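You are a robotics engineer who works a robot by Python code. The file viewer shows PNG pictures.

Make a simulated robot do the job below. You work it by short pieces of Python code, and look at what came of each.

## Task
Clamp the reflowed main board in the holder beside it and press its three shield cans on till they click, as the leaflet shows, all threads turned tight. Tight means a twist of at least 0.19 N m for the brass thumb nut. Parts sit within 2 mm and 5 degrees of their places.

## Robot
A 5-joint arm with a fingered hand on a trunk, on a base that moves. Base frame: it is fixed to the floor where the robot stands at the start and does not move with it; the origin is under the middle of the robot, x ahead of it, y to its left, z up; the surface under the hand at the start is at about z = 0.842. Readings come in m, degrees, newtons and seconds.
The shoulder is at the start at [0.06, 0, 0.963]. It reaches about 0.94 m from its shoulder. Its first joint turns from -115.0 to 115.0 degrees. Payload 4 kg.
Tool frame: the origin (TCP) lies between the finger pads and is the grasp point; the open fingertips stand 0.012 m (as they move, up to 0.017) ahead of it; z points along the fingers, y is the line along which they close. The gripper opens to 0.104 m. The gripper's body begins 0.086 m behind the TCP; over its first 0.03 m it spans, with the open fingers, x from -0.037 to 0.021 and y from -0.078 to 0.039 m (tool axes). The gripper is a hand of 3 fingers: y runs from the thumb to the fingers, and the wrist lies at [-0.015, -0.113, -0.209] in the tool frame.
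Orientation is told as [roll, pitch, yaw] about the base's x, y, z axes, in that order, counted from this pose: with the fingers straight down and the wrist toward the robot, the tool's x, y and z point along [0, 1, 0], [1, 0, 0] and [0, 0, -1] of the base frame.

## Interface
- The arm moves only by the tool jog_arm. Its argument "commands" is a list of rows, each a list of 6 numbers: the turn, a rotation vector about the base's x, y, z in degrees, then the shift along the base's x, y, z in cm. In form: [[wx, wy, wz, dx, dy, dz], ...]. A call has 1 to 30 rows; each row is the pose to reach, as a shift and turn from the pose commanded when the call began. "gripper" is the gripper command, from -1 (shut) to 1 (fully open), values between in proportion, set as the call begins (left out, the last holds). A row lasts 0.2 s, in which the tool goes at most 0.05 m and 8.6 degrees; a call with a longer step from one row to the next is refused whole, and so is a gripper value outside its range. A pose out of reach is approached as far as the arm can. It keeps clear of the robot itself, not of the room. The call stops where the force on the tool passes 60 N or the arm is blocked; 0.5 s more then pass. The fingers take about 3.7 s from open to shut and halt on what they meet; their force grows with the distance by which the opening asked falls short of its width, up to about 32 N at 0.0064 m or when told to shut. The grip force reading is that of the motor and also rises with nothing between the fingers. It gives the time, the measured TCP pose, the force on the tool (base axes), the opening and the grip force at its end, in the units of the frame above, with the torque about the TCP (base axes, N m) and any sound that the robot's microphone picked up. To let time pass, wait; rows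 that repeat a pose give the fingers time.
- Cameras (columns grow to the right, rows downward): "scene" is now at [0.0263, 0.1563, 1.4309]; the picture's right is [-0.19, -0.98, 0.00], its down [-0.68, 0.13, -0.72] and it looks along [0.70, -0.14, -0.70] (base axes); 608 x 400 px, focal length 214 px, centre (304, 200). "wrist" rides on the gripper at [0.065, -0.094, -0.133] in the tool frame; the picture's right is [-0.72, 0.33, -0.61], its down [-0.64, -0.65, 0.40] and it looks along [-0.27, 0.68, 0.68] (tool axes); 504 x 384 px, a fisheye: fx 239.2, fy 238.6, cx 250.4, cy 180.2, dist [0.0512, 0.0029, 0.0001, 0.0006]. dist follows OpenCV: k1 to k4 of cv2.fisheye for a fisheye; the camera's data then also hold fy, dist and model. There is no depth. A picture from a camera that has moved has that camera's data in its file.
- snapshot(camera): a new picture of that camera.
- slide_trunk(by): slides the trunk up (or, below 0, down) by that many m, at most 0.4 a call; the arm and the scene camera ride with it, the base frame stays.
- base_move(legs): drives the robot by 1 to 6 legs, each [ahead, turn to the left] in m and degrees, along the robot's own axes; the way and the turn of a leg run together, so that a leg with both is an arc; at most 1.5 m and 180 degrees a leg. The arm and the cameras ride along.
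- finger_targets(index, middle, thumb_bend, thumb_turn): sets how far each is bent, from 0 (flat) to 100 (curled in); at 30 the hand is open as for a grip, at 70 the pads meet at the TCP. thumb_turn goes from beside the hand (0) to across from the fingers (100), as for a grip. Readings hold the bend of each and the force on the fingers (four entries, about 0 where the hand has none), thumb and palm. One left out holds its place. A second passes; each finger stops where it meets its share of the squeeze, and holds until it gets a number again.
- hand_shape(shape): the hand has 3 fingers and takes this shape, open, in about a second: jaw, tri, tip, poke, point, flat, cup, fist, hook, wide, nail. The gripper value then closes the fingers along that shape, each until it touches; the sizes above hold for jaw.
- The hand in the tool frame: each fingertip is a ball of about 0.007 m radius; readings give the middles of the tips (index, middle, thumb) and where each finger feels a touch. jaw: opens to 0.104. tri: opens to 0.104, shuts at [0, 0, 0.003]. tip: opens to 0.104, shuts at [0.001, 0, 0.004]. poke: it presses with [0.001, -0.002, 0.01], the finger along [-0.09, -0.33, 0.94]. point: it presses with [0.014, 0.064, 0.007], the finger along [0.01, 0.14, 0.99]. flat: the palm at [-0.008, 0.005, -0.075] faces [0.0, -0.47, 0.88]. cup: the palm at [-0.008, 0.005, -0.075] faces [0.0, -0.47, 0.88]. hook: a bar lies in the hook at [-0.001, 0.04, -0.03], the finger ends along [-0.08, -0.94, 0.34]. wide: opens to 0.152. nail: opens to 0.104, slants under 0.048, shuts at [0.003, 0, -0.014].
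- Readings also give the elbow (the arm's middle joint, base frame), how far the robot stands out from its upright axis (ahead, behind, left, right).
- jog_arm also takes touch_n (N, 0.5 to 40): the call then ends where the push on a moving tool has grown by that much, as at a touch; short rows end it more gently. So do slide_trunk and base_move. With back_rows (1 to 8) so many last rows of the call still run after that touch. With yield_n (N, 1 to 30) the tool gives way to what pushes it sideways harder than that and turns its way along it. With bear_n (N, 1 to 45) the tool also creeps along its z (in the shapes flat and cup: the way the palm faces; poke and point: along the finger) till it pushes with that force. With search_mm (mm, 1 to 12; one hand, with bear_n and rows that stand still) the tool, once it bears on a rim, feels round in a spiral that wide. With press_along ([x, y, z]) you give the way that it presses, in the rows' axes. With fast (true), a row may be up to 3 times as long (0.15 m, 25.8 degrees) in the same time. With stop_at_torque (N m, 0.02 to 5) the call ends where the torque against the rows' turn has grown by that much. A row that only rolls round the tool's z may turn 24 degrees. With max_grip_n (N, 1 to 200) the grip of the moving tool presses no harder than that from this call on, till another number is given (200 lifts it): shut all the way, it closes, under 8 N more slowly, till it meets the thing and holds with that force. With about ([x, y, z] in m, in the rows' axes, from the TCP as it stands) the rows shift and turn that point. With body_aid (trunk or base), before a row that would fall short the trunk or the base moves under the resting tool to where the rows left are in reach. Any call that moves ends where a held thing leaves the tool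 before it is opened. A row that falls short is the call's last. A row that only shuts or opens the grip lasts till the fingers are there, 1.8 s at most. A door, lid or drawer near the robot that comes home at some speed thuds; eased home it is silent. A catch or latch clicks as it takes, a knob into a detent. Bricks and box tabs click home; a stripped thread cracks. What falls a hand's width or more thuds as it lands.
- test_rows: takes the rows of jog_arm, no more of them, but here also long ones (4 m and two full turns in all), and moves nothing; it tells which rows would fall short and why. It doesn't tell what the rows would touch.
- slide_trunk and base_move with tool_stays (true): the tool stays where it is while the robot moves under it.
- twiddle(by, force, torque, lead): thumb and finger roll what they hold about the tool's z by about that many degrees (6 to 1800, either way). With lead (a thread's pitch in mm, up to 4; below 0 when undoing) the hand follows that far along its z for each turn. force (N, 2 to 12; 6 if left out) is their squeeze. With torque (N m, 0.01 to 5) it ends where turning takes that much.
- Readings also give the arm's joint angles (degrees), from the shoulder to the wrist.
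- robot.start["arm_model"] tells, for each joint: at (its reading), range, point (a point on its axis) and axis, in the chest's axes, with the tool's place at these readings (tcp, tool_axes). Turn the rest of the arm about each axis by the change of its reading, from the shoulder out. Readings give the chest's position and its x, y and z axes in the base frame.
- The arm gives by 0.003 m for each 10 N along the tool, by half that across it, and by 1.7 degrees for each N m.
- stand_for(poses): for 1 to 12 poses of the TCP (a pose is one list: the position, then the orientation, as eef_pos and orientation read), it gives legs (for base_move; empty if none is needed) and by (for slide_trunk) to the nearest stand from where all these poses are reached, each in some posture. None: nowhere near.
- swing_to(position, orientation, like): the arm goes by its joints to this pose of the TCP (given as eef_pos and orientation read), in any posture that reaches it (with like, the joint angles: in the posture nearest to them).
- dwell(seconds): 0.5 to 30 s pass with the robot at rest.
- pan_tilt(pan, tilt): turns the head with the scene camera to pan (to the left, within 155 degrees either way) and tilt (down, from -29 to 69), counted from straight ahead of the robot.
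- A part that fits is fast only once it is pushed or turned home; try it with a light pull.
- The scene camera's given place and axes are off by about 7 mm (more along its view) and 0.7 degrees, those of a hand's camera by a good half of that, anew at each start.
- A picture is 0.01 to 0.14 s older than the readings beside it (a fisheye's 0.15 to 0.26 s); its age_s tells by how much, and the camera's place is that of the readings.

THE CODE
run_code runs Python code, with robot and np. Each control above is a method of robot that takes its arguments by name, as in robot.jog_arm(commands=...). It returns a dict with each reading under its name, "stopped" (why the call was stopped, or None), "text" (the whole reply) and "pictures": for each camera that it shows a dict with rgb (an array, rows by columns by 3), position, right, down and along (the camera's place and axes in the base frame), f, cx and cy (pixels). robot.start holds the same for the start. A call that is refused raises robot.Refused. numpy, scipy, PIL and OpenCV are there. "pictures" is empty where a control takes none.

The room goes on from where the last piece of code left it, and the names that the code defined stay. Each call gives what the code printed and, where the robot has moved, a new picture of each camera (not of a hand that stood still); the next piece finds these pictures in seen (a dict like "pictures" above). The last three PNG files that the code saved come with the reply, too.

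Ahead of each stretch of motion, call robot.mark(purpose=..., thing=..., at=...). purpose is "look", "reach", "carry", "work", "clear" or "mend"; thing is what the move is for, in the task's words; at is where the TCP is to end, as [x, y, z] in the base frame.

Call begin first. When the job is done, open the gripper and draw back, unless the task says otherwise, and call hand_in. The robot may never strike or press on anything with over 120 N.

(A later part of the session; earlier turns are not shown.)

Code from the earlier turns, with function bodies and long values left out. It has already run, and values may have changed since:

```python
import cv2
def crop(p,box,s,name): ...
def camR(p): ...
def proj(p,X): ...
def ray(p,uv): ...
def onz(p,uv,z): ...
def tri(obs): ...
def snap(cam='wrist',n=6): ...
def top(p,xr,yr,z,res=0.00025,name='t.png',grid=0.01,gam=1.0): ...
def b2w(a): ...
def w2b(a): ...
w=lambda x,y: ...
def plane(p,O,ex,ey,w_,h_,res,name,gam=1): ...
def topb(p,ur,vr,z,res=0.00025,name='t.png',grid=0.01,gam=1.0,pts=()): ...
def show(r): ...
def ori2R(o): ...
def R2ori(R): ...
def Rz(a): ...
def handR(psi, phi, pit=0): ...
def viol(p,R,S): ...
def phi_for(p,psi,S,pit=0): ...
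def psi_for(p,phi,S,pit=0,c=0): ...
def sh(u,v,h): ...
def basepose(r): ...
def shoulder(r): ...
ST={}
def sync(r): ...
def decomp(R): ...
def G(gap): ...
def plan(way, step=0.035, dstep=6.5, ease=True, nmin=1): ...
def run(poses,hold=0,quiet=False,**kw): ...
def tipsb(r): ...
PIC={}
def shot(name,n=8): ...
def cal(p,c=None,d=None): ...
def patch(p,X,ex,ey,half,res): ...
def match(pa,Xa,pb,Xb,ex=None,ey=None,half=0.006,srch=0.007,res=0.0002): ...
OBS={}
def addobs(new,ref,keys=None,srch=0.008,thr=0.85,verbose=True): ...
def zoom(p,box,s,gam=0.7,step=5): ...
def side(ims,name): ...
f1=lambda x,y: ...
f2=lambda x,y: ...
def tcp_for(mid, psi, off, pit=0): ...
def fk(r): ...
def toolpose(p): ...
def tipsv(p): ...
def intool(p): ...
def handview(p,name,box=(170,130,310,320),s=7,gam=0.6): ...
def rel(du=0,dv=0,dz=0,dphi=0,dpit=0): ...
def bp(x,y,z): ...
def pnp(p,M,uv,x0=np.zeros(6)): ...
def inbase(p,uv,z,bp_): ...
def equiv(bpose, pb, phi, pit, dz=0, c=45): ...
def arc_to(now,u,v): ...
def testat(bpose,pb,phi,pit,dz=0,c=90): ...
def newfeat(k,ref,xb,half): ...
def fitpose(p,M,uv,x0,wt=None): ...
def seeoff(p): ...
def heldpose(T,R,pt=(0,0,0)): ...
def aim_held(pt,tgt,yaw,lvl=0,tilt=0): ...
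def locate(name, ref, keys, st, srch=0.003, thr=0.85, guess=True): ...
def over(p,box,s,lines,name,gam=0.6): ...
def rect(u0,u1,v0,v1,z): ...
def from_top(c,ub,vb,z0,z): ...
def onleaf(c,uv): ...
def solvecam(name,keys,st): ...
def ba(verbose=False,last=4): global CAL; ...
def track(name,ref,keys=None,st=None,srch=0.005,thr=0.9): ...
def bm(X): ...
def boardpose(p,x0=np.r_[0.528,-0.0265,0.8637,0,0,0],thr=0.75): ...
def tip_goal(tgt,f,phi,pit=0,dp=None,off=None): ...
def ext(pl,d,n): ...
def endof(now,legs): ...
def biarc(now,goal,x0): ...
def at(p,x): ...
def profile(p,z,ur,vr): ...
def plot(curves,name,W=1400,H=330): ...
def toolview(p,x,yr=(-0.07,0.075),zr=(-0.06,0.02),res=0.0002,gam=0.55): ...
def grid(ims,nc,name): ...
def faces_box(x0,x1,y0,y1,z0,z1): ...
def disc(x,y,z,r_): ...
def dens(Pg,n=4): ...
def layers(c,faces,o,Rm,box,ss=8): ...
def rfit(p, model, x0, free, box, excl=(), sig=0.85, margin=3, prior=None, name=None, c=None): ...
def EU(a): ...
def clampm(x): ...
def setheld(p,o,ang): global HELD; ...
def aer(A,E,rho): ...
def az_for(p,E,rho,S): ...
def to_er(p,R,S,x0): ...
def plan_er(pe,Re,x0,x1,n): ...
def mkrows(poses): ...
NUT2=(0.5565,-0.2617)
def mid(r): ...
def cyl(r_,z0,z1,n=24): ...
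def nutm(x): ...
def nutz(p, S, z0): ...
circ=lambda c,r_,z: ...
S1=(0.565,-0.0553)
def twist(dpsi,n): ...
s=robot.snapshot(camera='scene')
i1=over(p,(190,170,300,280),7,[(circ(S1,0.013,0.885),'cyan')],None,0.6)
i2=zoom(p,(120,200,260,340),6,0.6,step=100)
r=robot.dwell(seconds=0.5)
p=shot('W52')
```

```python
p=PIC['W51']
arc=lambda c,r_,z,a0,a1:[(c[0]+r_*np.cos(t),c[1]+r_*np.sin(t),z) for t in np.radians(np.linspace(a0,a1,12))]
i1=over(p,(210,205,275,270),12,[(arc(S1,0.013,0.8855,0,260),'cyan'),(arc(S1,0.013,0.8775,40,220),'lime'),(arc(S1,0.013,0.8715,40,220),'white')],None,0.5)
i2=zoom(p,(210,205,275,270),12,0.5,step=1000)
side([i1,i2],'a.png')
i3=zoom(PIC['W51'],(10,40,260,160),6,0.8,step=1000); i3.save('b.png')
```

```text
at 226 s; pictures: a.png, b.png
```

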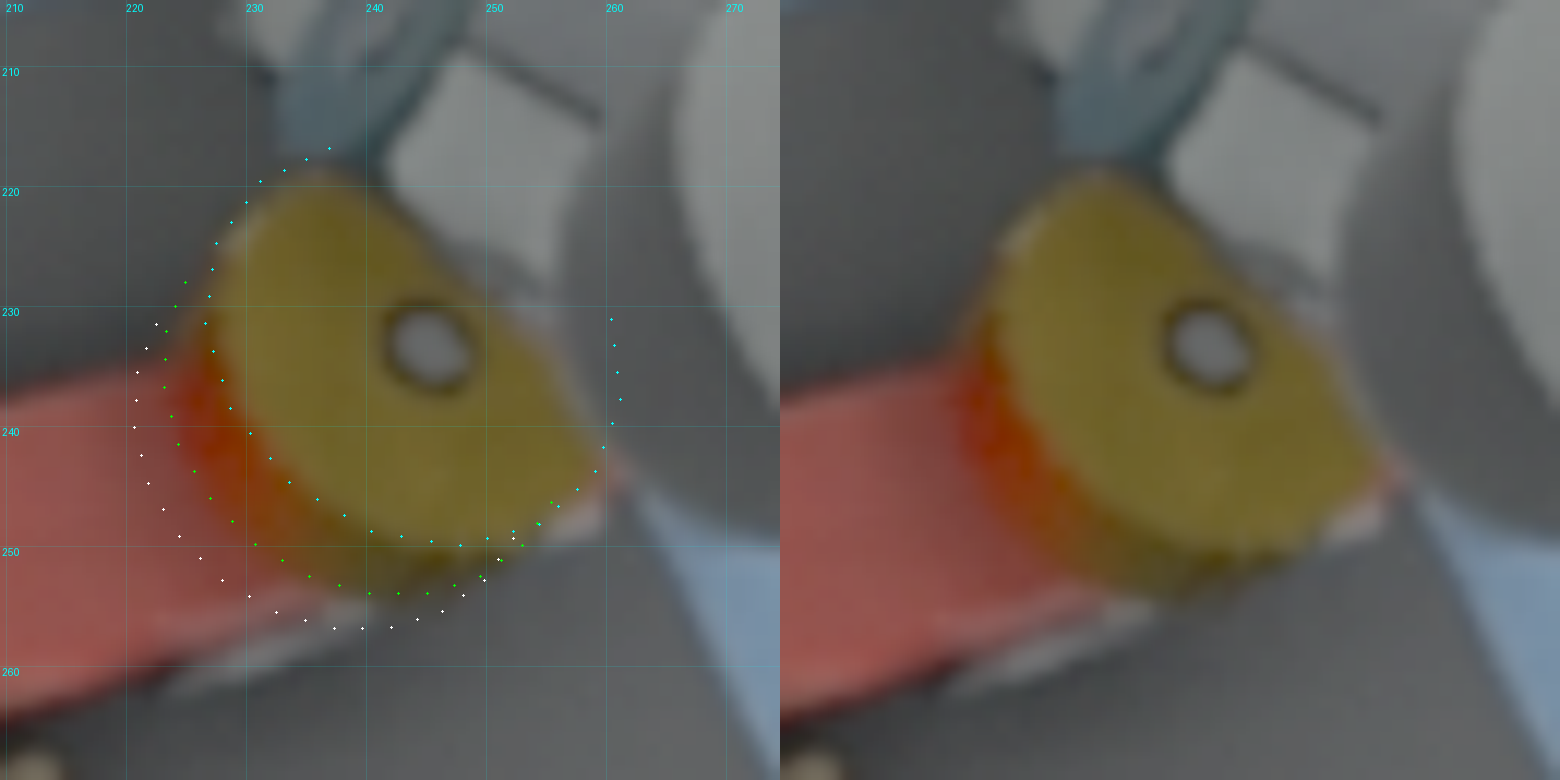

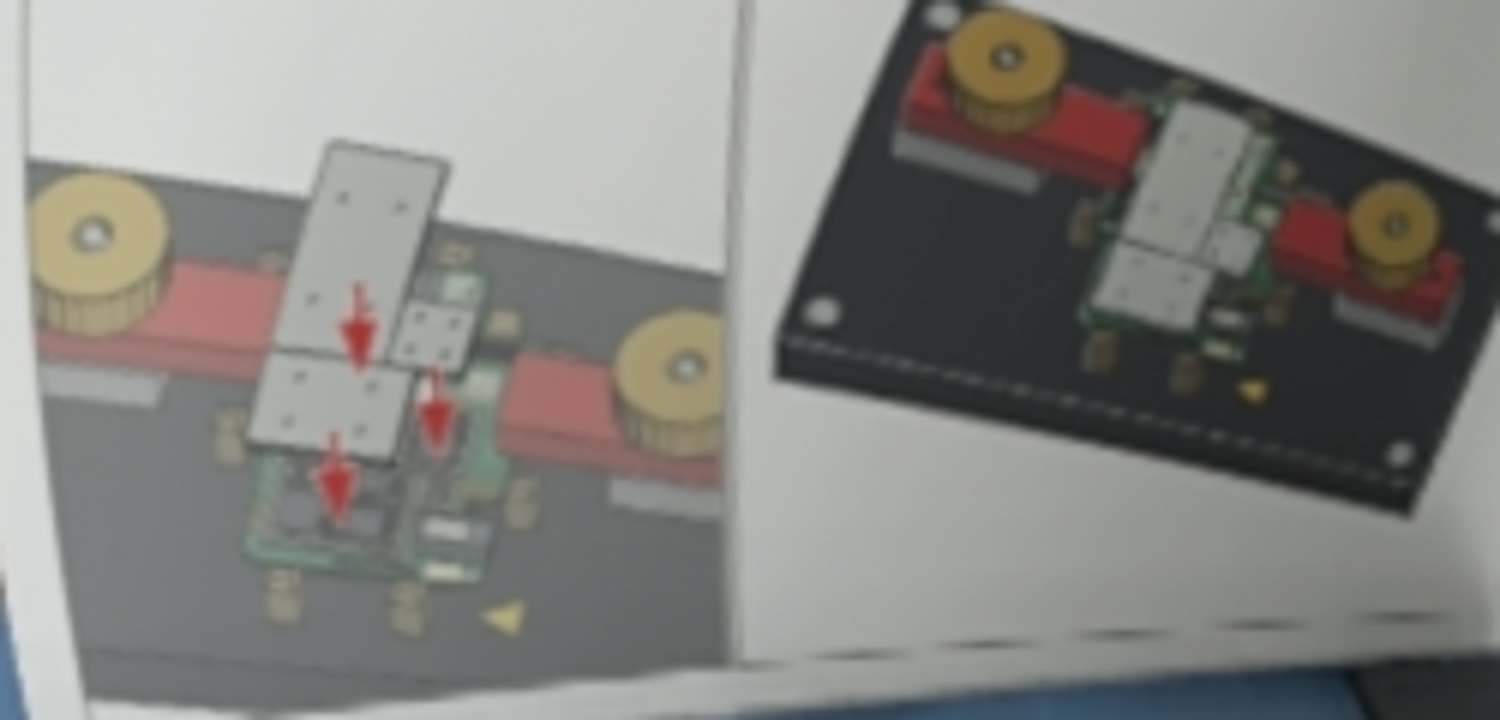

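```python
robot.mark(purpose='mend',thing='brass thumb nut',at=list(map(float,b2w([0.565,-0.0553,0.883]))))
r=run(plan([rel(dz=0.018)],step=0.009,ease=False),quiet=True)
OFFN=np.array([0,-0.0016,0.0035])
dp=np.array([0.0014,-0.001,-0.0012])
g=tcp_for(np.array([*S1,0.8975])-dp,-15,OFFN,0.8); print(g)
r=run(plan([g],step=0.01,dstep=6.5),gripper=G(0.038),max_grip_n=8)
p=shot('W53'); track('W53','W50',None,6); print(tipsv(p))
```

```text
(synced)
(np.float64(0.5652132504960425), np.float64(-0.05427330062907049), np.float64(0.9021938102382084), 7.276951684288937, 0.8)
stop None t 229.5 tcp(b) [ 0.5647 -0.0545  0.9019] ori [-7.4, -0.8, 1.7] F(b) [-0.4  0.1 -0.3] M [0.0, 0.03, 0.01]
 gap 0.0389 gf 0.1 bend [53.0, 93.0, 54.0, 100.0] ff [0.1, 0.1, 0.0, 0.0, 0.0, 0.1] tips [[-0.0001, 0.0275, 0.0049], [-0.0096, -0.0039, -0.0471], [-0.0001, -0.0282, 0.0035]]
 q [-65.3, 46.4, 0.0, 126.3, 0.0, -31.1, -11.9] chest(b) [0.1331 0.1933 1.2502] head -89.75 [0.0742, 0.2239, -73.0]
   joints allow a turn about the tool's z of : [0.0, 0.0]
 aim [ 0.5652 -0.0543  0.9022] [-15.     7.28   0.8 ] is [-15.    7.4   0.8]
W53 4 rms 0.28 delta [ 0.3 -2.1 -0.3] [ 0.53 -0.28 -0.21]
map-aim [ 0.9 -0.6 -0.8] [ 0.44 -0.4  -0.21]
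[[ 0.5925 -0.0628  0.897 ]
 [ 0.5604 -0.0575  0.9492]
 [ 0.5388 -0.048   0.8974]]
at 230 s; pictures: scene, wrist
```

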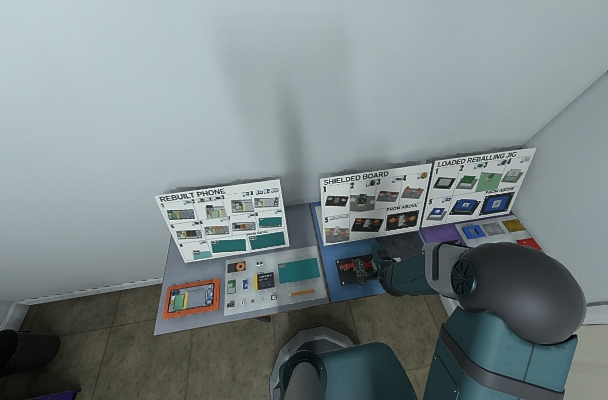

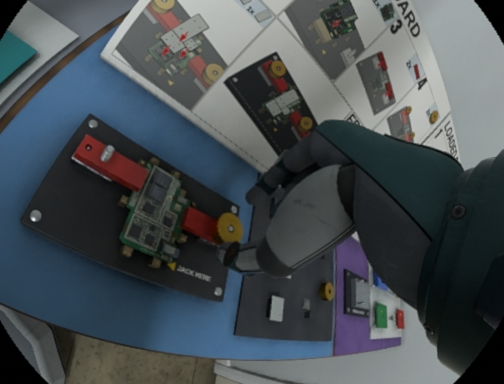

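```python
r=run(plan([rel(du=0.0002,dv=0.0,dz=-0.0189)],step=0.007),hold=1,quiet=True)
r=run([(ST['p'],ST['R'])],gripper=-1,max_grip_n=26); print(r['touch'])
p=shot('W54'); track('W54','W53',None,6); print(tipsv(p))
handview(p,'a.png',box=(190,160,310,280),s=8)
```

```text
stop None t 232.8 tcp(b) [ 0.5662 -0.0527  0.883 ] ori [-7.3, -0.9, 1.8] F(b) [-0.5  4.   0.1] M [0.02, 0.01, 0.01]
 gap 0.014 gf 26.1 bend [65.0, 96.0, 61.0, 100.0] ff [24.7, 0.1, 0.0, 0.1, 24.6, 0.1] tips [[0.0003, 0.0134, 0.0048], [-0.0085, -0.0044, -0.0526], [0.001, -0.0198, 0.0026]]
 q [-65.5, 49.8, 0.0, 124.8, 0.0, -33.0, -11.7] chest(b) [0.1331 0.1936 1.2502] head -89.73 [0.0742, 0.224, -72.9]
   mean force : [-0.08, 0.94, 0.26]
   touch : [[0.0002, 0.0093, 0.0047], None, [-0.0004, -0.0153, 0.0026]]
   joints allow a turn about the tool's z of : [0.0, 0.0]
 aim [ 0.5654 -0.0543  0.8833] [-15.     7.28   0.8 ] is [-14.9   7.3   0.9]
[[0.0002, 0.0093, 0.0047], None, [-0.0004, -0.0153, 0.0026]]
W54 4 rms 0.29 delta [ 0.6 -3.  -1. ] [ 0.31 -0.24  0.24]
map-aim [ 1.4  0.5 -1.1] [ 0.27 -0.29  0.29]
[[ 0.5798 -0.0575  0.8776]
 [ 0.5611 -0.0545  0.9354]
 [ 0.5479 -0.0481  0.8792]]
at 233 s; pictures: scene, wrist, a.png
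```

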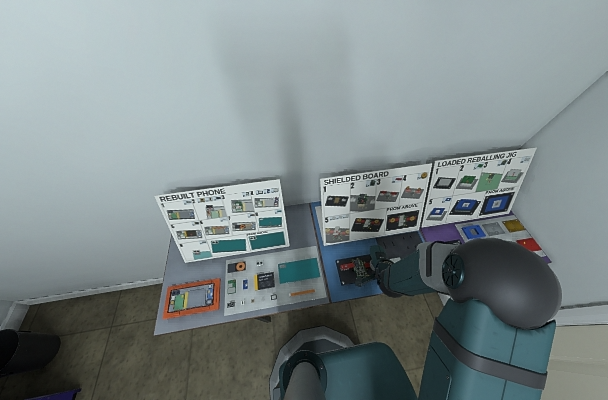

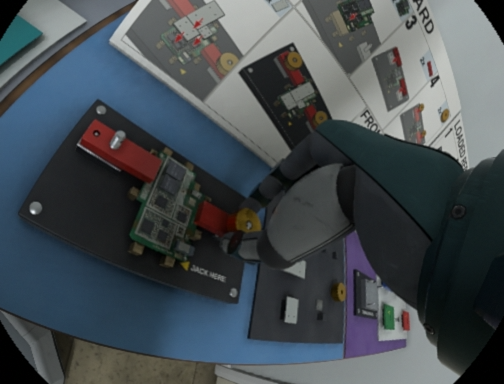

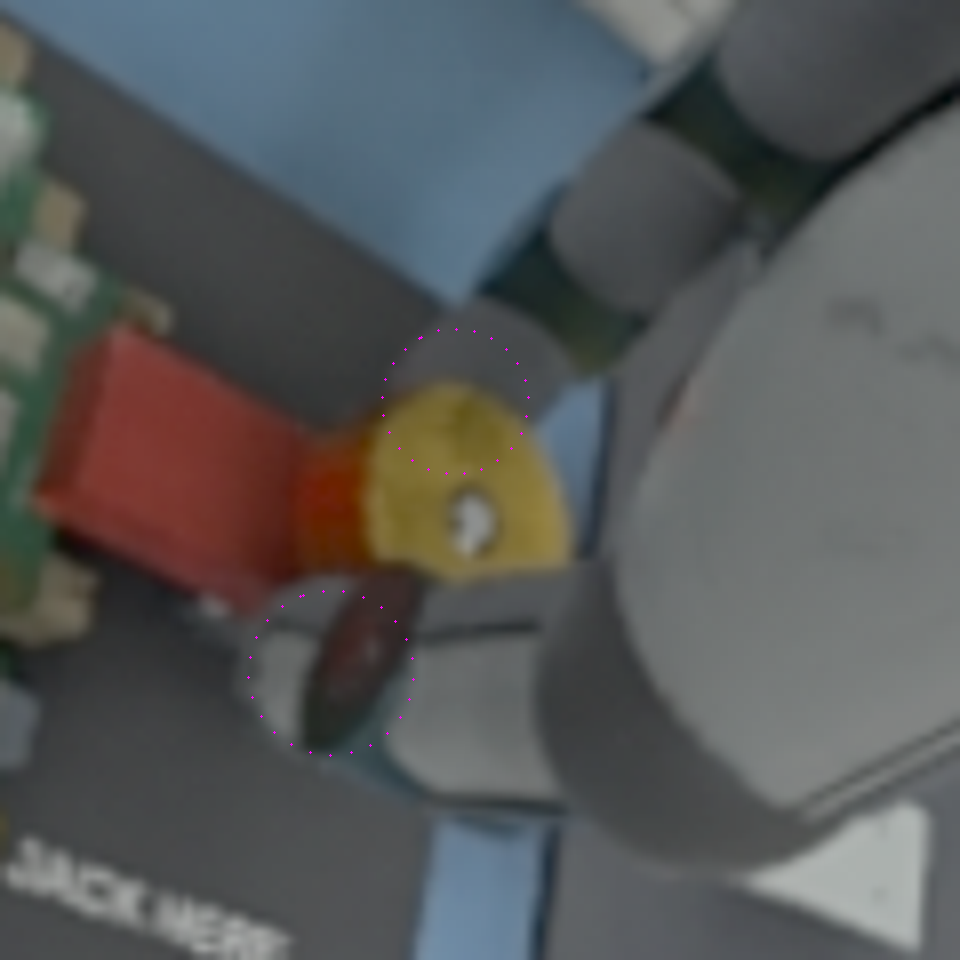

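```python
def twist(dpsi,n,dx=(0,0)):
    t=np.array(ST['r']['fingertips']); off=(t[0]+t[2])/2; off[0]=0
    mid=w2b(ST['p']+ST['R']@off); psi,ph,pi=decomp(ST['R']); out=[]
    for i in range(1,n+1):
        a_=np.radians(psi+dpsi*i); m=mid+np.array([-np.sin(a_),np.cos(a_),0])*np.interp(i,[1,6],dx)
        g=tcp_for(m,psi+dpsi*i,off,pi); out.append((b2w(g[:3]),handR(psi+dpsi*i,g[3],pi)))
    return out
robot.mark(purpose='work',thing='brass thumb nut',at=list(map(float,ST['p'])))
r=run(twist(-1.6,12,(-0.0009,-0.0018)),stop_at_torque=0.23); print(r['text'])
```

```text
stop None t 235.6 tcp(b) [ 0.5644 -0.0553  0.8835] ori [6.0, -0.9, -17.2] F(b) [1.7 2.8 0.9] M [0.03, -0.05, 0.08]
 gap 0.0134 gf 26.5 bend [65.0, 100.0, 62.0, 100.0] ff [27.6, 0.0, 0.0, 0.0, 27.5, 0.0] tips [[0.0009, 0.013, 0.0035], [-0.0088, -0.0018, -0.0596], [-0.002, -0.019, 0.0028]]
 q [-63.5, 50.2, 0.0, 125.3, 0.0, -33.9, 9.6] chest(b) [0.1333 0.1937 1.2502] head -89.75 [0.0742, 0.2239, -72.9]
   touch : [[0.0001, 0.0092, 0.0042], None, [-0.0019, -0.0149, 0.0032]]
   joints allow a turn about the tool's z of : [0.0, 0.0]
 aim [ 0.5636 -0.0575  0.8833] [-34.2   -5.98   0.8 ] is [-33.9  -6.    0.9]
time_s: 235.6
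eef_pos: [0.5565, 0.1092, 0.8835]
orientation: [6.0, -0.9, -17.2]
force: [0.8, 3.2, 0.9]
moment: [0.03, -0.05, 0.08]
finger_gap: 0.0134
grasp_force: 26.5
shape: tip
bend: [65.0, 100.0, 62.0, 100.0]
finger forces: [27.6, 0.0, 0.0, 0.0, 27.5, 0.0]
fingertips: [[0.0009, 0.013, 0.0035], [-0.0088, -0.0018, -0.0596], [-0.002, -0.019, 0.0028]]
touch: [[0.0001, 0.0092, 0.0042], -, [-0.0019, -0.0149, 0.0032]]
joint angles: [-63.5, 50.2, 0.0, 125.3, 0.0, -33.9, 9.6]
elbow: [0.371, 0.1194, 1.4384]
joints allow a turn about the tool's z of: [0.0, 0.0]
trunk travel left (down, up): [-0.763, 0.227]
robot x, y, heading: [0.0742, 0.2239, -72.9]
stands out: [0.299, 0.286, 0.467, 0.326]
chest position: [0.072, 0.2238, 1.2502]
chest axes: [[0.2916, -0.9565, 0.0003], [0.9565, 0.2916, -0.0004], [0.0003, 0.0004, 1.0]]
head pan, tilt: [79.9, 57.9]
at 236 s; pictures: scene, wrist
```

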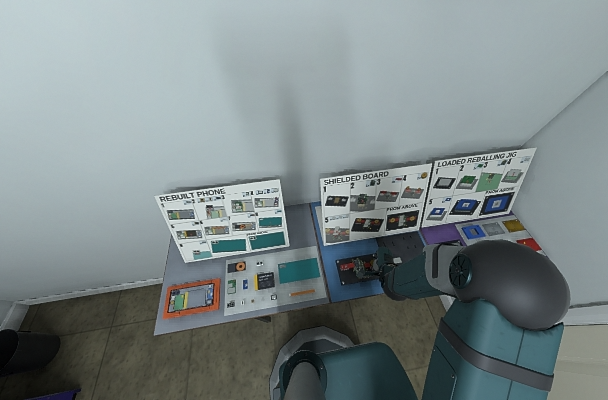

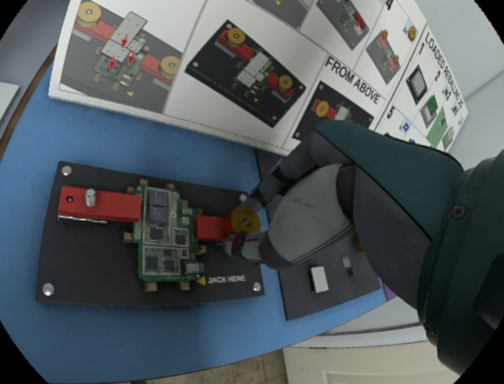

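```python
p=shot('W55'); track('W55','W50',None,6); print(tipsv(p))
ims=[]
for n in ('W50','W51','W54','W55'):
    ims.append(topb(cal(PIC[n]),(0.54,0.59),(-0.08,-0.03),0.8853,res=0.0001,name=None,gam=0.6,pts=[S1]))
grid(ims,2,'a.png')
handview(p,'b.png',box=(190,160,310,280),s=8)
```

```text
W55 4 rms 0.21 delta [-0.8 -3.6 -2.1] [-0.21 -0.1   1.43]
map-aim [ 2.2  1.  -0.9] [-0.24 -0.18  1.7 ]
[[ 0.5775 -0.0624  0.8792]
 [ 0.5553 -0.0674  0.9407]
 [ 0.5489 -0.0477  0.879 ]]
at 236 s; pictures: a.png, b.png
```

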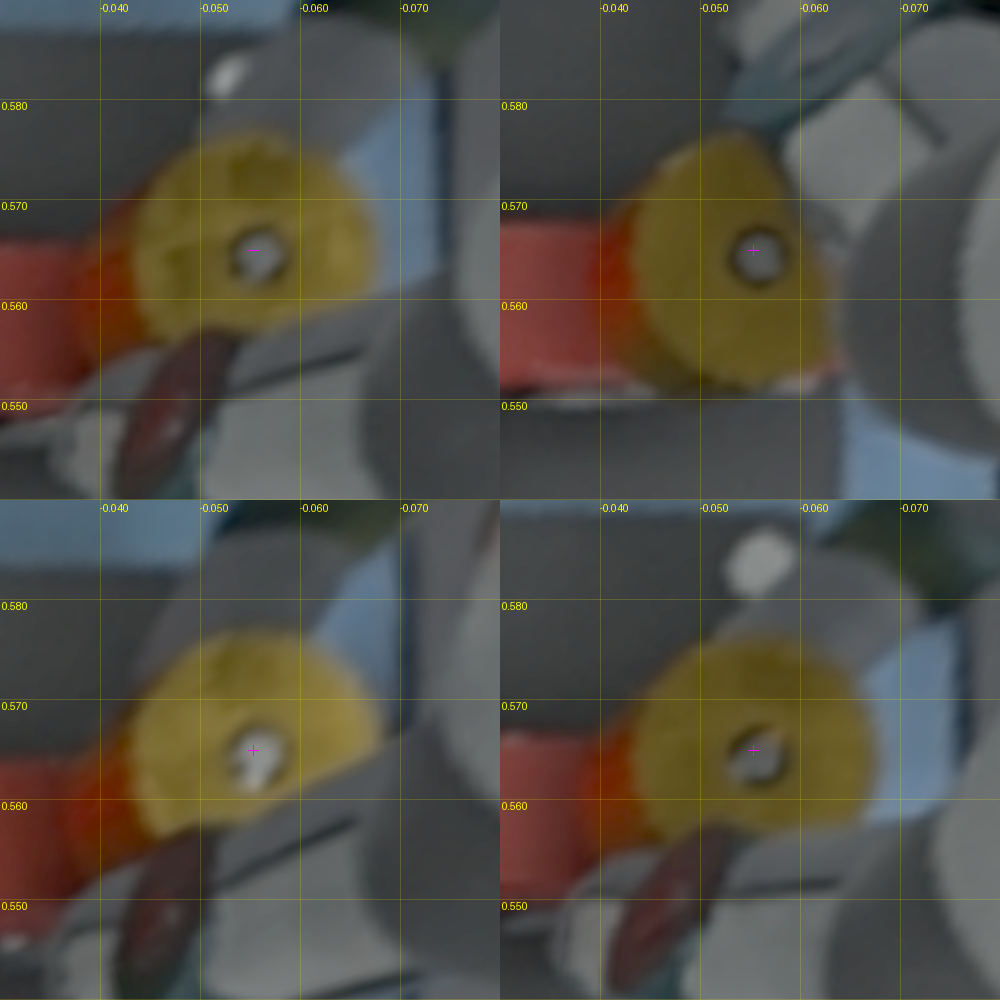

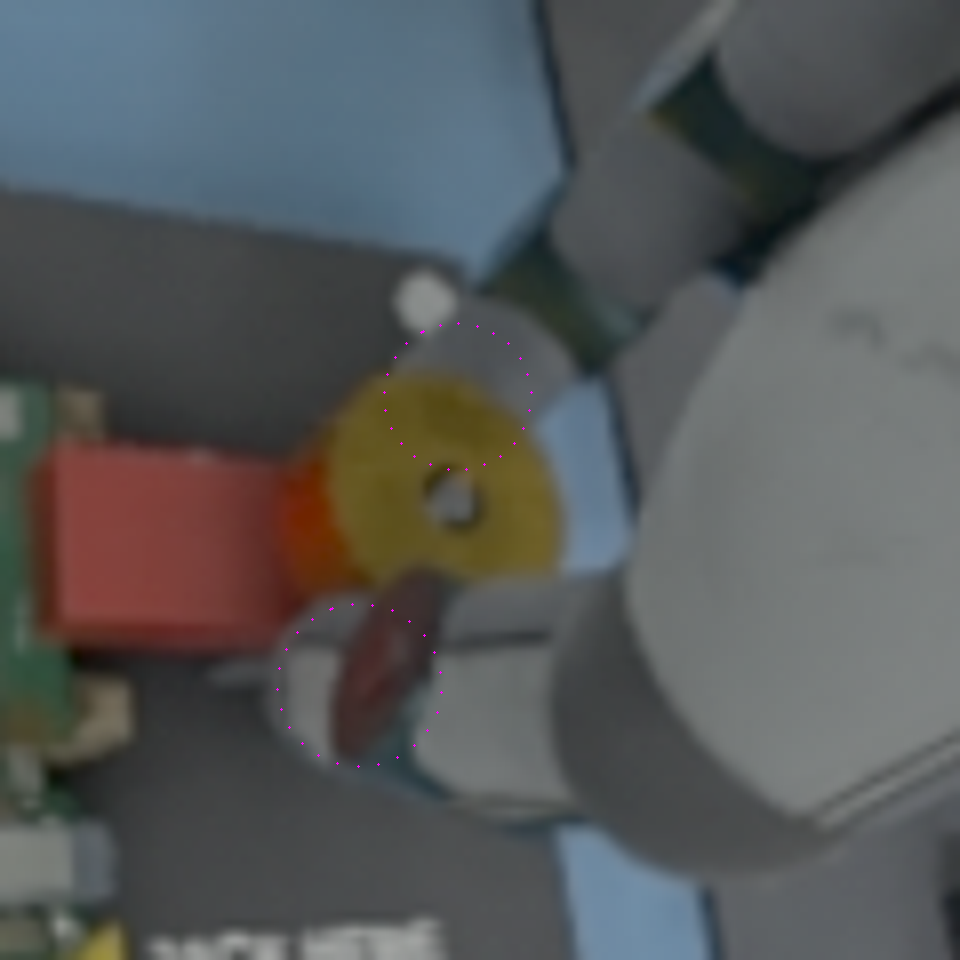

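```python
r=run(twist(-1.5,10),stop_at_torque=0.15); print(r['text'])
```

```text
(synced)
stop stopped in row 9: the torque grew by the amount asked; the commanded pose is now the measured one t 238.9 tcp(b) [ 0.5642 -0.055   0.8848] ori [15.4, -0.8, -29.4] F(b) [-2.7 -4.3  0.3] M [-0.03, -0.02, 0.24]
 gap 0.0129 gf 25.9 bend [64.0, 100.0, 62.0, 100.0] ff [26.6, 0.0, 0.0, 0.1, 26.3, 0.0] tips [[0.0009, 0.013, 0.0035], [-0.0088, -0.0018, -0.0596], [-0.002, -0.019, 0.0028]]
 q [-62.7, 51.4, 0.0, 126.9, 0.0, -38.8, 24.1] chest(b) [0.1327 0.1929 1.2501] head -89.77 [0.0742, 0.2238, -73.0]
   touch : [[0.0003, 0.0107, 0.0041], None, [-0.0008, -0.0139, 0.0021]]
   joints allow a turn about the tool's z of : [0.0, 0.0]
   stopped in row 9 : the torque grew by the amount asked; the commanded pose is now the measured one
 aim [ 0.5626 -0.0584  0.8832] [-49.2  -17.56   0.8 ] is [-46.1 -15.4   0.8]
time_s: 238.9
eef_pos: [0.5562, 0.1094, 0.8848]
orientation: [15.4, -0.8, -29.4]
force: [-1.4, -4.9, 0.3]
moment: [-0.03, -0.02, 0.24]
finger_gap: 0.0129
grasp_force: 25.9
shape: tip
bend: [64.0, 100.0, 62.0, 100.0]
finger forces: [26.6, 0.0, 0.0, 0.1, 26.3, 0.0]
fingertips: [[0.0009, 0.013, 0.0035], [-0.0088, -0.0018, -0.0596], [-0.002, -0.019, 0.0028]]
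touch: [[0.0003, 0.0107, 0.0041], -, [-0.0008, -0.0139, 0.0021]]
joint angles: [-62.7, 51.4, 0.0, 126.9, 0.0, -38.8, 24.1]
elbow: [0.3728, 0.1162, 1.4331]
joints allow a turn about the tool's z of: [0.0, 0.0]
trunk travel left (down, up): [-0.763, 0.227]
robot x, y, heading: [0.0742, 0.2238, -73.0]
stands out: [0.31, 0.286, 0.459, 0.326]
chest position: [0.0717, 0.2229, 1.2501]
chest axes: [[0.2912, -0.9567, -0.0003], [0.9567, 0.2912, 0.0], [0.0001, -0.0003, 1.0]]
head pan, tilt: [79.9, 57.9]
stopped in row 9: the torque grew by the amount asked; the commanded pose is now the measured one
at 239 s; pictures: scene, wrist
```

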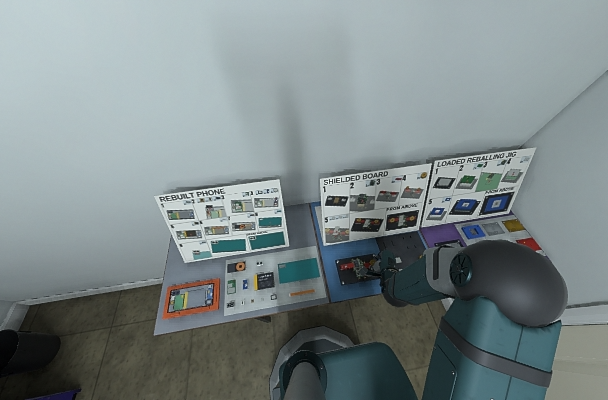

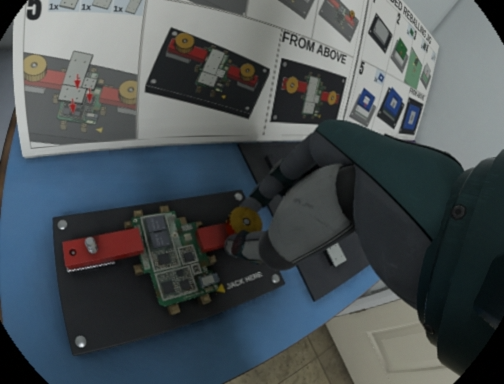

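```python
robot.mark(purpose='clear',thing='brass thumb nut',at=list(map(float,ST['p']+[0,0,0.025])))
r=run([(ST['p'],ST['R'])],gripper=G(0.036),max_grip_n=8,quiet=True); print(r['stopped'],r['finger_gap'],r['force'],r['moment'])
g=tcp_for(np.array([*NUT2,0.882])-dp,psi_for(b2w([*NUT2,0.886]),0.3,ST['S'],0.6,-40),OFFN,0.6); print(g)
robot.mark(purpose='reach',thing='brass thumb nut',at=list(map(float,b2w([*NUT2,0.8595]))))
u0=w2b(ST['p'])
r=run(plan([rel(dz=0.022),(u0[0],u0[1]-0.03,0.915,-11,0.7),(g[0],g[1]+0.03,0.905,0,0.6),g],step=0.03),hold=1)
p=shot('W56')
```

```text
None 0.0382 [-0.6, 0.3, 0.9] [-0.02, 0.03, -0.03]
(np.float64(0.5562362533035377), np.float64(-0.26177382002913197), np.float64(0.8867165094874371), 0.3166870126242862, 0.6)
stop None t 243.0 tcp(b) [ 0.5554 -0.2616  0.8845] ori [-0.4, -0.6, -27.4] F(b) [0.3 0.3 0.4] M [-0.02, -0.01, 0.03]
 gap 0.0371 gf 0.0 bend [56.0, 93.0, 55.0, 100.0] ff [0.0, 0.0, 0.0, 0.0, 0.1, 0.0] tips [[0.0003, 0.025, 0.004], [-0.0087, -0.0039, -0.0472], [0.0001, -0.0264, 0.0028]]
 q [-45.1, 55.7, 0.0, 103.3, 0.0, -16.5, -0.6] chest(b) [0.133  0.1931 1.2502] head -89.75 [0.0742, 0.2239, -72.9]
   joints allow a turn about the tool's z of : [0.0, 0.0]
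 aim [ 0.5562 -0.2618  0.8867] [-44.09   0.32   0.6 ] is [-44.1   0.4   0.6]
at 243 s; pictures: scene, wrist
```

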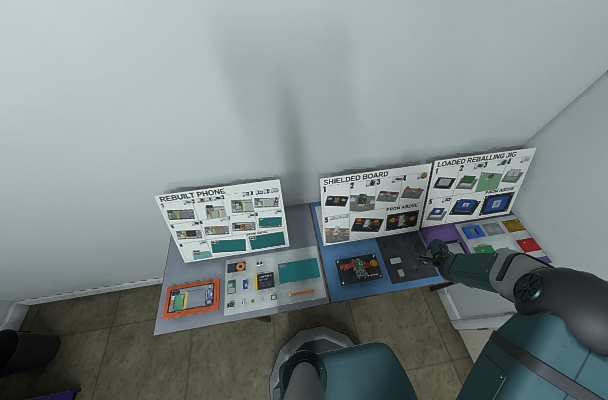

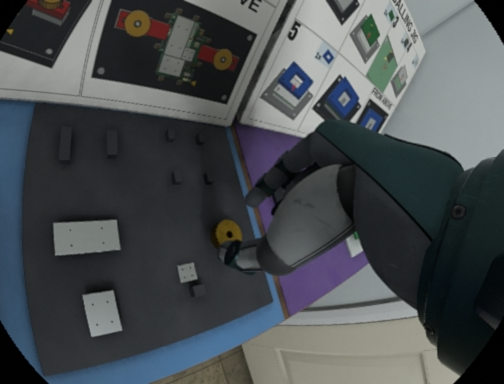

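```python
p=PIC['W56']; p['delta']=PIC['W53']['delta'].copy()
print([k for k in OBS if 'W42' in OBS[k]])
keys=[k for k in OBS if 'W42' in OBS[k] and not (k.startswith(('brd','pad','blk')) or k in ('c1','c2','nut'))]
track('W56','W42',keys,6,srch=0.007,thr=0.85); print(tipsv(p))
topb(cal(p),(0.49,0.60),(-0.30,-0.12),0.8596,res=0.000125,name='a.png',gam=0.6,pts=[NUT2])
```

```text
['scrFR', 'bigL', 'bigR', 'small', 'l3', 'l4', 'l6', 'l7']
W56 6 rms 0.18 delta [4.6 4.5 2.6] [-0.04  0.24  0.23]
map-aim [3.9 4.6 0.7] [0.14 0.28 0.18]
[[ 0.5783 -0.2743  0.8836]
 [ 0.5513 -0.2603  0.9347]
 [ 0.5412 -0.2388  0.8845]]
at 243 s; pictures: a.png
```

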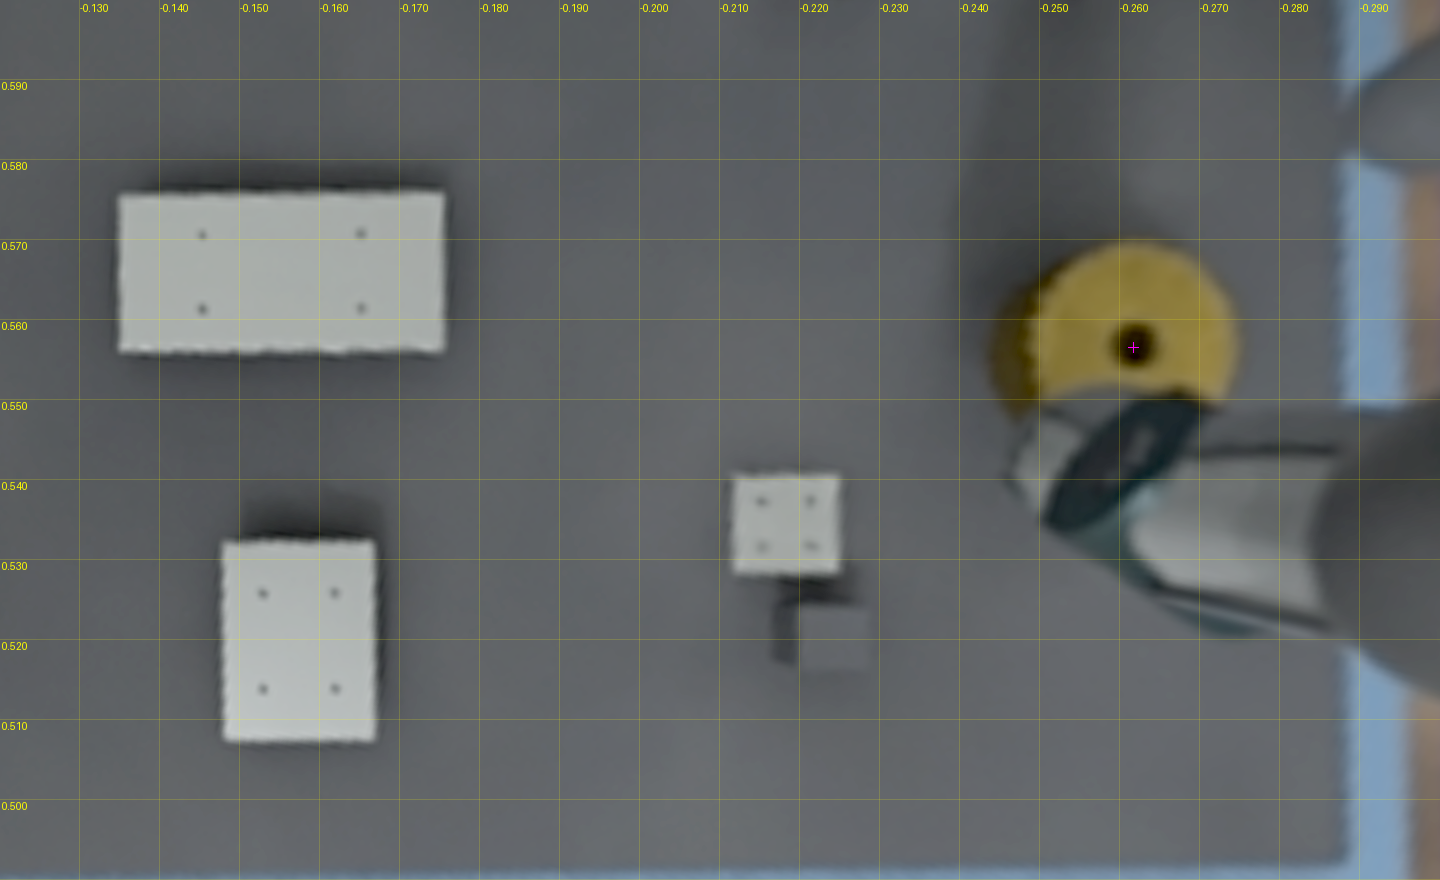

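```python
r=run(plan([rel(-0.003,-0.0052,-0.012),rel(-0.003,-0.0052,-0.0272)],step=0.007),hold=1,touch_n=3)
p=shot('W57'); track('W57','W56',None,6); t=tipsv(p); print(t,(t[0]+t[2])/2-[*NUT2,0.856])
```

```text
stop None t 244.8 tcp(b) [ 0.5526 -0.2674  0.8573] ori [-0.5, -0.6, -28.0] F(b) [ 0.9 -0.4  0.6] M [-0.01, -0.01, -0.01]
 gap 0.0371 gf 0.0 bend [56.0, 93.0, 55.0, 100.0] ff [0.0, 0.0, 0.0, 0.1, 0.2, 0.0] tips [[0.0003, 0.025, 0.004], [-0.0087, -0.0039, -0.0472], [0.0001, -0.0264, 0.0028]]
 q [-44.6, 59.8, 0.0, 100.8, 0.0, -18.1, -0.7] chest(b) [0.133  0.1933 1.2502] head -89.75 [0.0742, 0.2239, -72.9]
   touch : [None, None, [0.0037, -0.0307, 0.0121]]
   joints allow a turn about the tool's z of : [0.0, 0.0]
 aim [ 0.5532 -0.267   0.8595] [-44.65   0.32   0.6 ] is [-44.7   0.5   0.6]
W57 5 rms 0.25 delta [3.8 2.  2.3] [-0.11  0.24  0.2 ]
map-aim [3.2 0.9 0.7] [0.04 0.39 0.14]
[[ 0.5744 -0.2835  0.8564]
 [ 0.5477 -0.2691  0.9075]
 [ 0.5377 -0.2476  0.8573]] [-0.0004 -0.0038  0.0008]
at 245 s; pictures: scene, wrist
```

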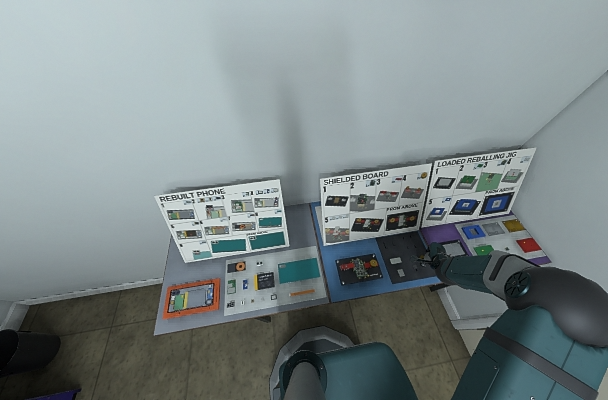

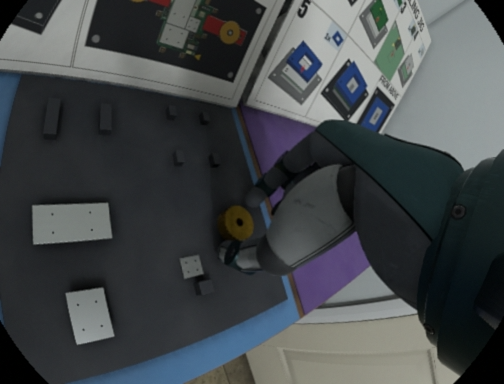

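```python
m=(t[0]+t[2])/2
topb(cal(p),(0.525,0.59),(-0.295,-0.23),0.8596,res=0.00008,name='a.png',gam=0.6,pts=[NUT2,m[:2],t[0][:2],t[2][:2]])
def holefit(p,c0,z):
    c=cal(p); a2=np.linspace(0,6.28,24,endpoint=False); f=p['rgb'].astype(np.float32); best=[]
    yel=lambda q:(q[:,0]+q[:,1])/2-q[:,2]
    for du in np.arange(-0.005,0.005,0.0002):
        for dv in np.arange(-0.005,0.005,0.0002):
            g=lambda r_:cv2.remap(f,*[x[None].astype(np.float32) for x in proj(c,b2w(np.c_[c0[0]+du+r_*np.cos(a2),c0[1]+dv+r_*np.sin(a2),np.full(24,z)])).T],cv2.INTER_LINEAR)[0]
            best.append((g(0.0037)[:,:2].mean()-g(0.002)[:,:2].mean(),c0[0]+du,c0[1]+dv))
    return np.r_[max(best)[1:],z]
h=holefit(p,NUT2,0.8596); T,R=toolpose(p); print(h,R.T@(b2w(h)-T))
```

```text
[ 0.5567 -0.2619  0.8596] [ 0.0032 -0.0028  0.0006]
at 245 s; pictures: a.png
```

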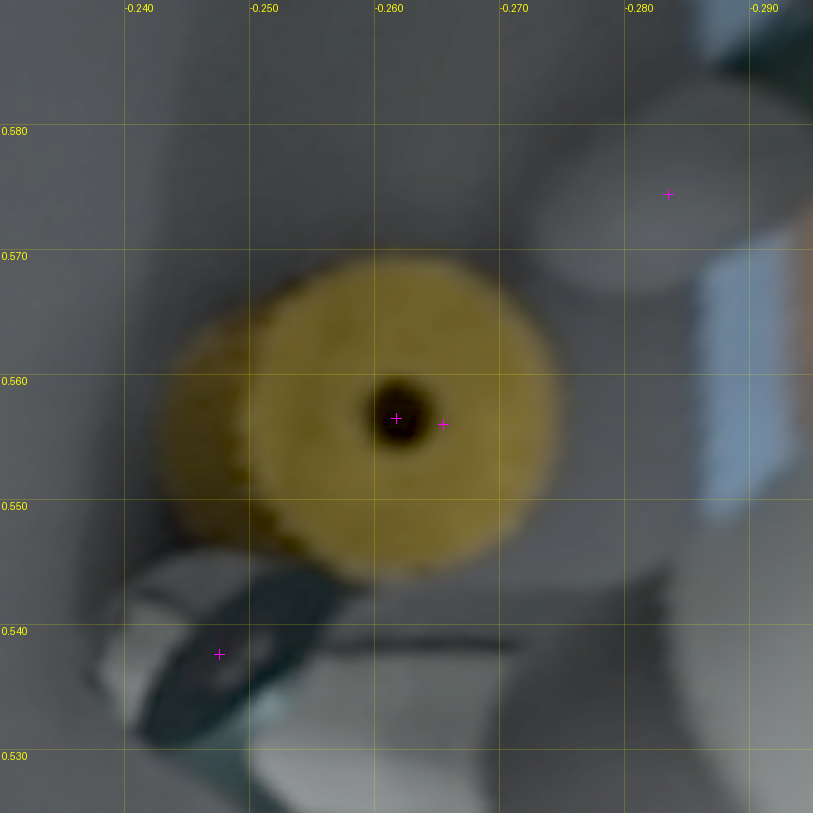

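```python
r=run(plan([rel(0.0004,0.0048,0.0005)],step=0.0025,ease=False),hold=1,gripper=G(0.032),quiet=True)
p=shot('W58'); track('W58','W57',None,6); h=holefit(p,NUT2,0.8596); T,R=toolpose(p); print(h,R.T@(b2w(h)-T),r['fingertips'],r['finger forces'])
```

```text
W58 5 rms 0.25 delta [3.8 0.9 0.2] [-0.17  0.36  0.16]
map-aim [ 2.5  0.9 -0.7] [ 0.06  0.21 -0.13]
[ 0.5585 -0.2611  0.8596] [ 0.0018  0.0016 -0.0002] [[-0.0002, 0.0255, 0.0048], [-0.0087, -0.0041, -0.0484], [0.0, -0.0237, 0.0037]] [0.3, 0.0, 0.1, 0.0, 1.4, 0.1]
at 246 s; pictures: scene, wrist
```

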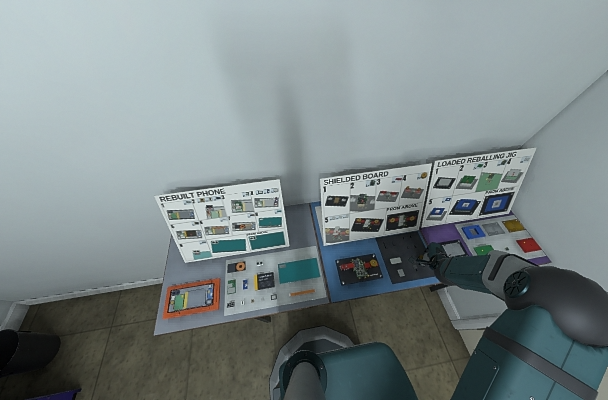

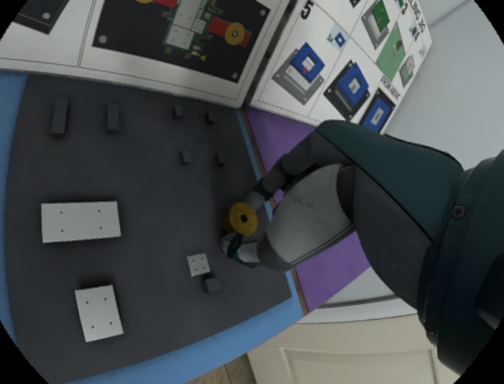

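```python
print(r['text']); side([handview(PIC['W57'],None,box=(200,170,300,280),s=7),handview(p,None,box=(200,170,300,280),s=7)],'a.png')
```

```text
time_s: 245.9
eef_pos: [0.605, -0.0933, 0.8585]
orientation: [-0.2, -0.6, -27.9]
force: [0.2, 0.9, 1.9]
moment: [0.05, 0.04, -0.02]
finger_gap: 0.0274
grasp_force: 0.0
shape: tip
bend: [55.0, 94.0, 59.0, 100.0]
finger forces: [0.3, 0.0, 0.1, 0.0, 1.4, 0.1]
fingertips: [[-0.0002, 0.0255, 0.0048], [-0.0087, -0.0041, -0.0484], [0.0, -0.0237, 0.0037]]
touch: [[0.0034, 0.0276, 0.0126], -, [0.003, -0.0273, 0.0127]]
joint angles: [-44.9, 59.5, 0.0, 101.5, 0.0, -18.6, -0.4]
elbow: [0.3625, 0.0171, 1.3905]
joints allow a turn about the tool's z of: [0.0, 0.0]
trunk travel left (down, up): [-0.763, 0.227]
robot x, y, heading: [0.0742, 0.2239, -72.9]
stands out: [0.503, 0.286, 0.46, 0.326]
chest position: [0.0718, 0.2234, 1.2502]
chest axes: [[0.2916, -0.9566, 0.0001], [0.9566, 0.2916, -0.0002], [0.0002, 0.0001, 1.0]]
head pan, tilt: [79.9, 57.9]
at 246 s; pictures: a.png
```

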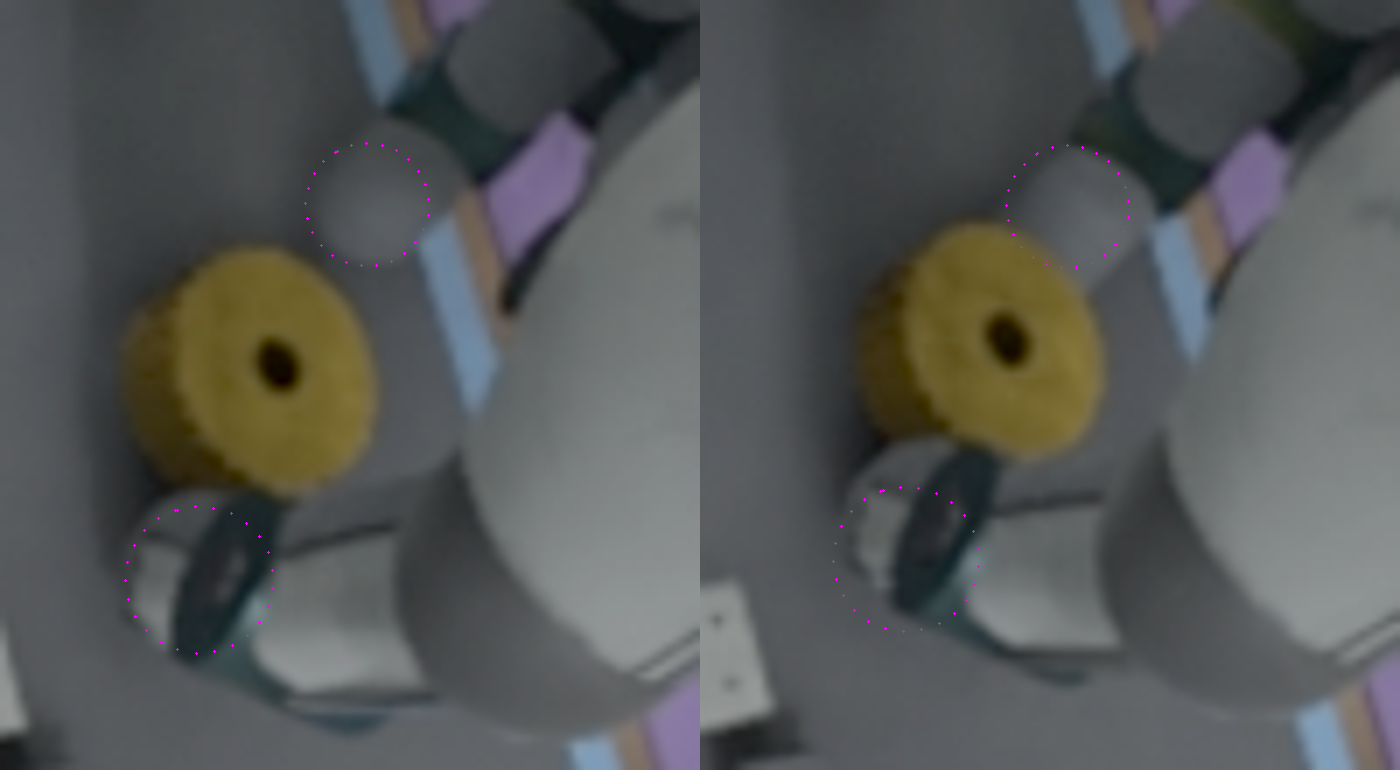

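```python
r=run(plan([rel(0.0017,0.0017,0.0008)],step=0.003,ease=False),hold=0,quiet=True)
r=run([(ST['p'],ST['R'])],gripper=-1,max_grip_n=8); print(r['touch'])
p=shot('W59'); track('W59','W58',None,6); h=holefit(p,NUT2,0.8596); T,R=toolpose(p); print(h,R.T@(b2w(h)-T))
```

```text
stop None t 247.9 tcp(b) [ 0.5545 -0.2609  0.8584] ori [-0.2, -0.5, -27.8] F(b) [ 0.9 -0.5  0.2] M [0.01, 0.01, -0.01]
 gap 0.0211 gf 8.2 bend [61.0, 96.0, 62.0, 100.0] ff [7.2, 0.0, 0.0, 0.0, 7.1, 0.0] tips [[0.0001, 0.0187, 0.0033], [-0.0087, -0.0044, -0.0521], [-0.0002, -0.0167, 0.0025]]
 q [-45.1, 59.5, 0.0, 101.5, 0.0, -18.5, -0.2] chest(b) [0.133  0.1932 1.2502] head -89.75 [0.0742, 0.2239, -72.9]
   mean force : [-0.17, 0.08, 0.14]
   touch : [[-0.0014, 0.0124, 0.0035], None, [0.0014, -0.0113, 0.0028]]
   joints allow a turn about the tool's z of : [0.0, 0.0]
 aim [ 0.5553 -0.2605  0.8608] [-44.06   0.32   0.6 ] is [-44.5   0.2   0.5]
[[-0.0014, 0.0124, 0.0035], None, [0.0014, -0.0113, 0.0028]]
W59 5 rms 0.24 delta [ 3.6 -0.   0.9] [-0.17  0.27  0.05]
map-aim [ 2.5  1.1 -0.5] [ 0.17  0.22 -0.27]
[ 0.5599 -0.2621  0.8596] [-0.0005  0.0033  0.0007]
at 248 s; pictures: scene, wrist
```

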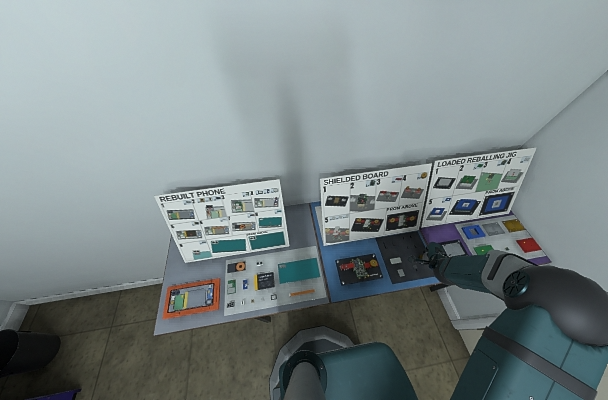

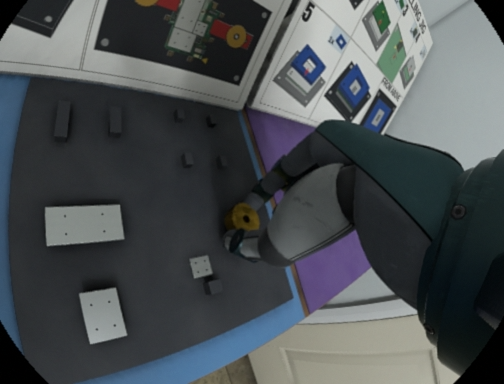

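```python
S2=(0.5718,0.0478); HOLE=np.array([-0.0002,0.0027,0.0])
dp2=np.array([0.001,-0.001,-0.0005])
g=tcp_for(np.array([*S2,0.905])-dp2,psi_for(b2w([*S2,0.905]),0.3,ST['S'],0.6,-12),HOLE,0.6); print(g)
robot.mark(purpose='carry',thing='brass thumb nut',at=list(map(float,b2w([*S2,0.8895]))))
u0=w2b(ST['p'])
pl=plan([rel(dz=0.02),(u0[0],u0[1]+0.05,0.915,0.3,0.6),(0.565,-0.06,0.925,0.3,0.6),(g[0],g[1]-0.015,0.917,g[3],0.6),g],step=0.025)
r=run(pl,hold=1)
p=shot('W60'); p['delta']=PIC['W53']['delta'].copy(); print(r['touch'])
track('W60','W50',None,6,srch=0.007,thr=0.8)
```

```text
(np.float64(0.5682076623600311), np.float64(0.04958034794195386), np.float64(0.9054709715675836), 0.2161937269735989, 0.6)
stop None t 251.7 tcp(b) [0.5666 0.0491 0.9045] ori [-0.1, -0.7, 3.8] F(b) [ 0.2  0.6 -0.8] M [-0.01, 0.0, 0.0]
 gap 0.0207 gf 6.9 bend [62.0, 100.0, 63.0, 100.0] ff [6.7, 0.1, 0.1, 0.1, 6.7, 0.0] tips [[-0.0001, 0.0168, 0.0028], [-0.008, -0.0021, -0.0586], [-0.0002, -0.0167, 0.0025]]
 q [-76.8, 45.0, 0.0, 131.3, 0.0, -34.1, -0.2] chest(b) [0.1332 0.1933 1.2502] head -89.75 [0.0742, 0.2239, -72.9]
   touch : [[0.0002, 0.0123, 0.0034], None, [0.001, -0.0122, 0.0032]]
   joints allow a turn about the tool's z of : [0.0, 0.0]
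 aim [0.5682 0.0496 0.9055] [-12.52   0.22   0.6 ] is [-12.9   0.1   0.7]
[[0.0002, 0.0123, 0.0034], None, [0.001, -0.0122, 0.0032]]
W60 4 rms 0.31 delta [ 0.1 -6.1  1. ] [0.31 0.17 0.24]
map-aim [-0.5 -4.4 -1.2] [ 0.54  0.   -0.04]
at 252 s; pictures: scene, wrist
```

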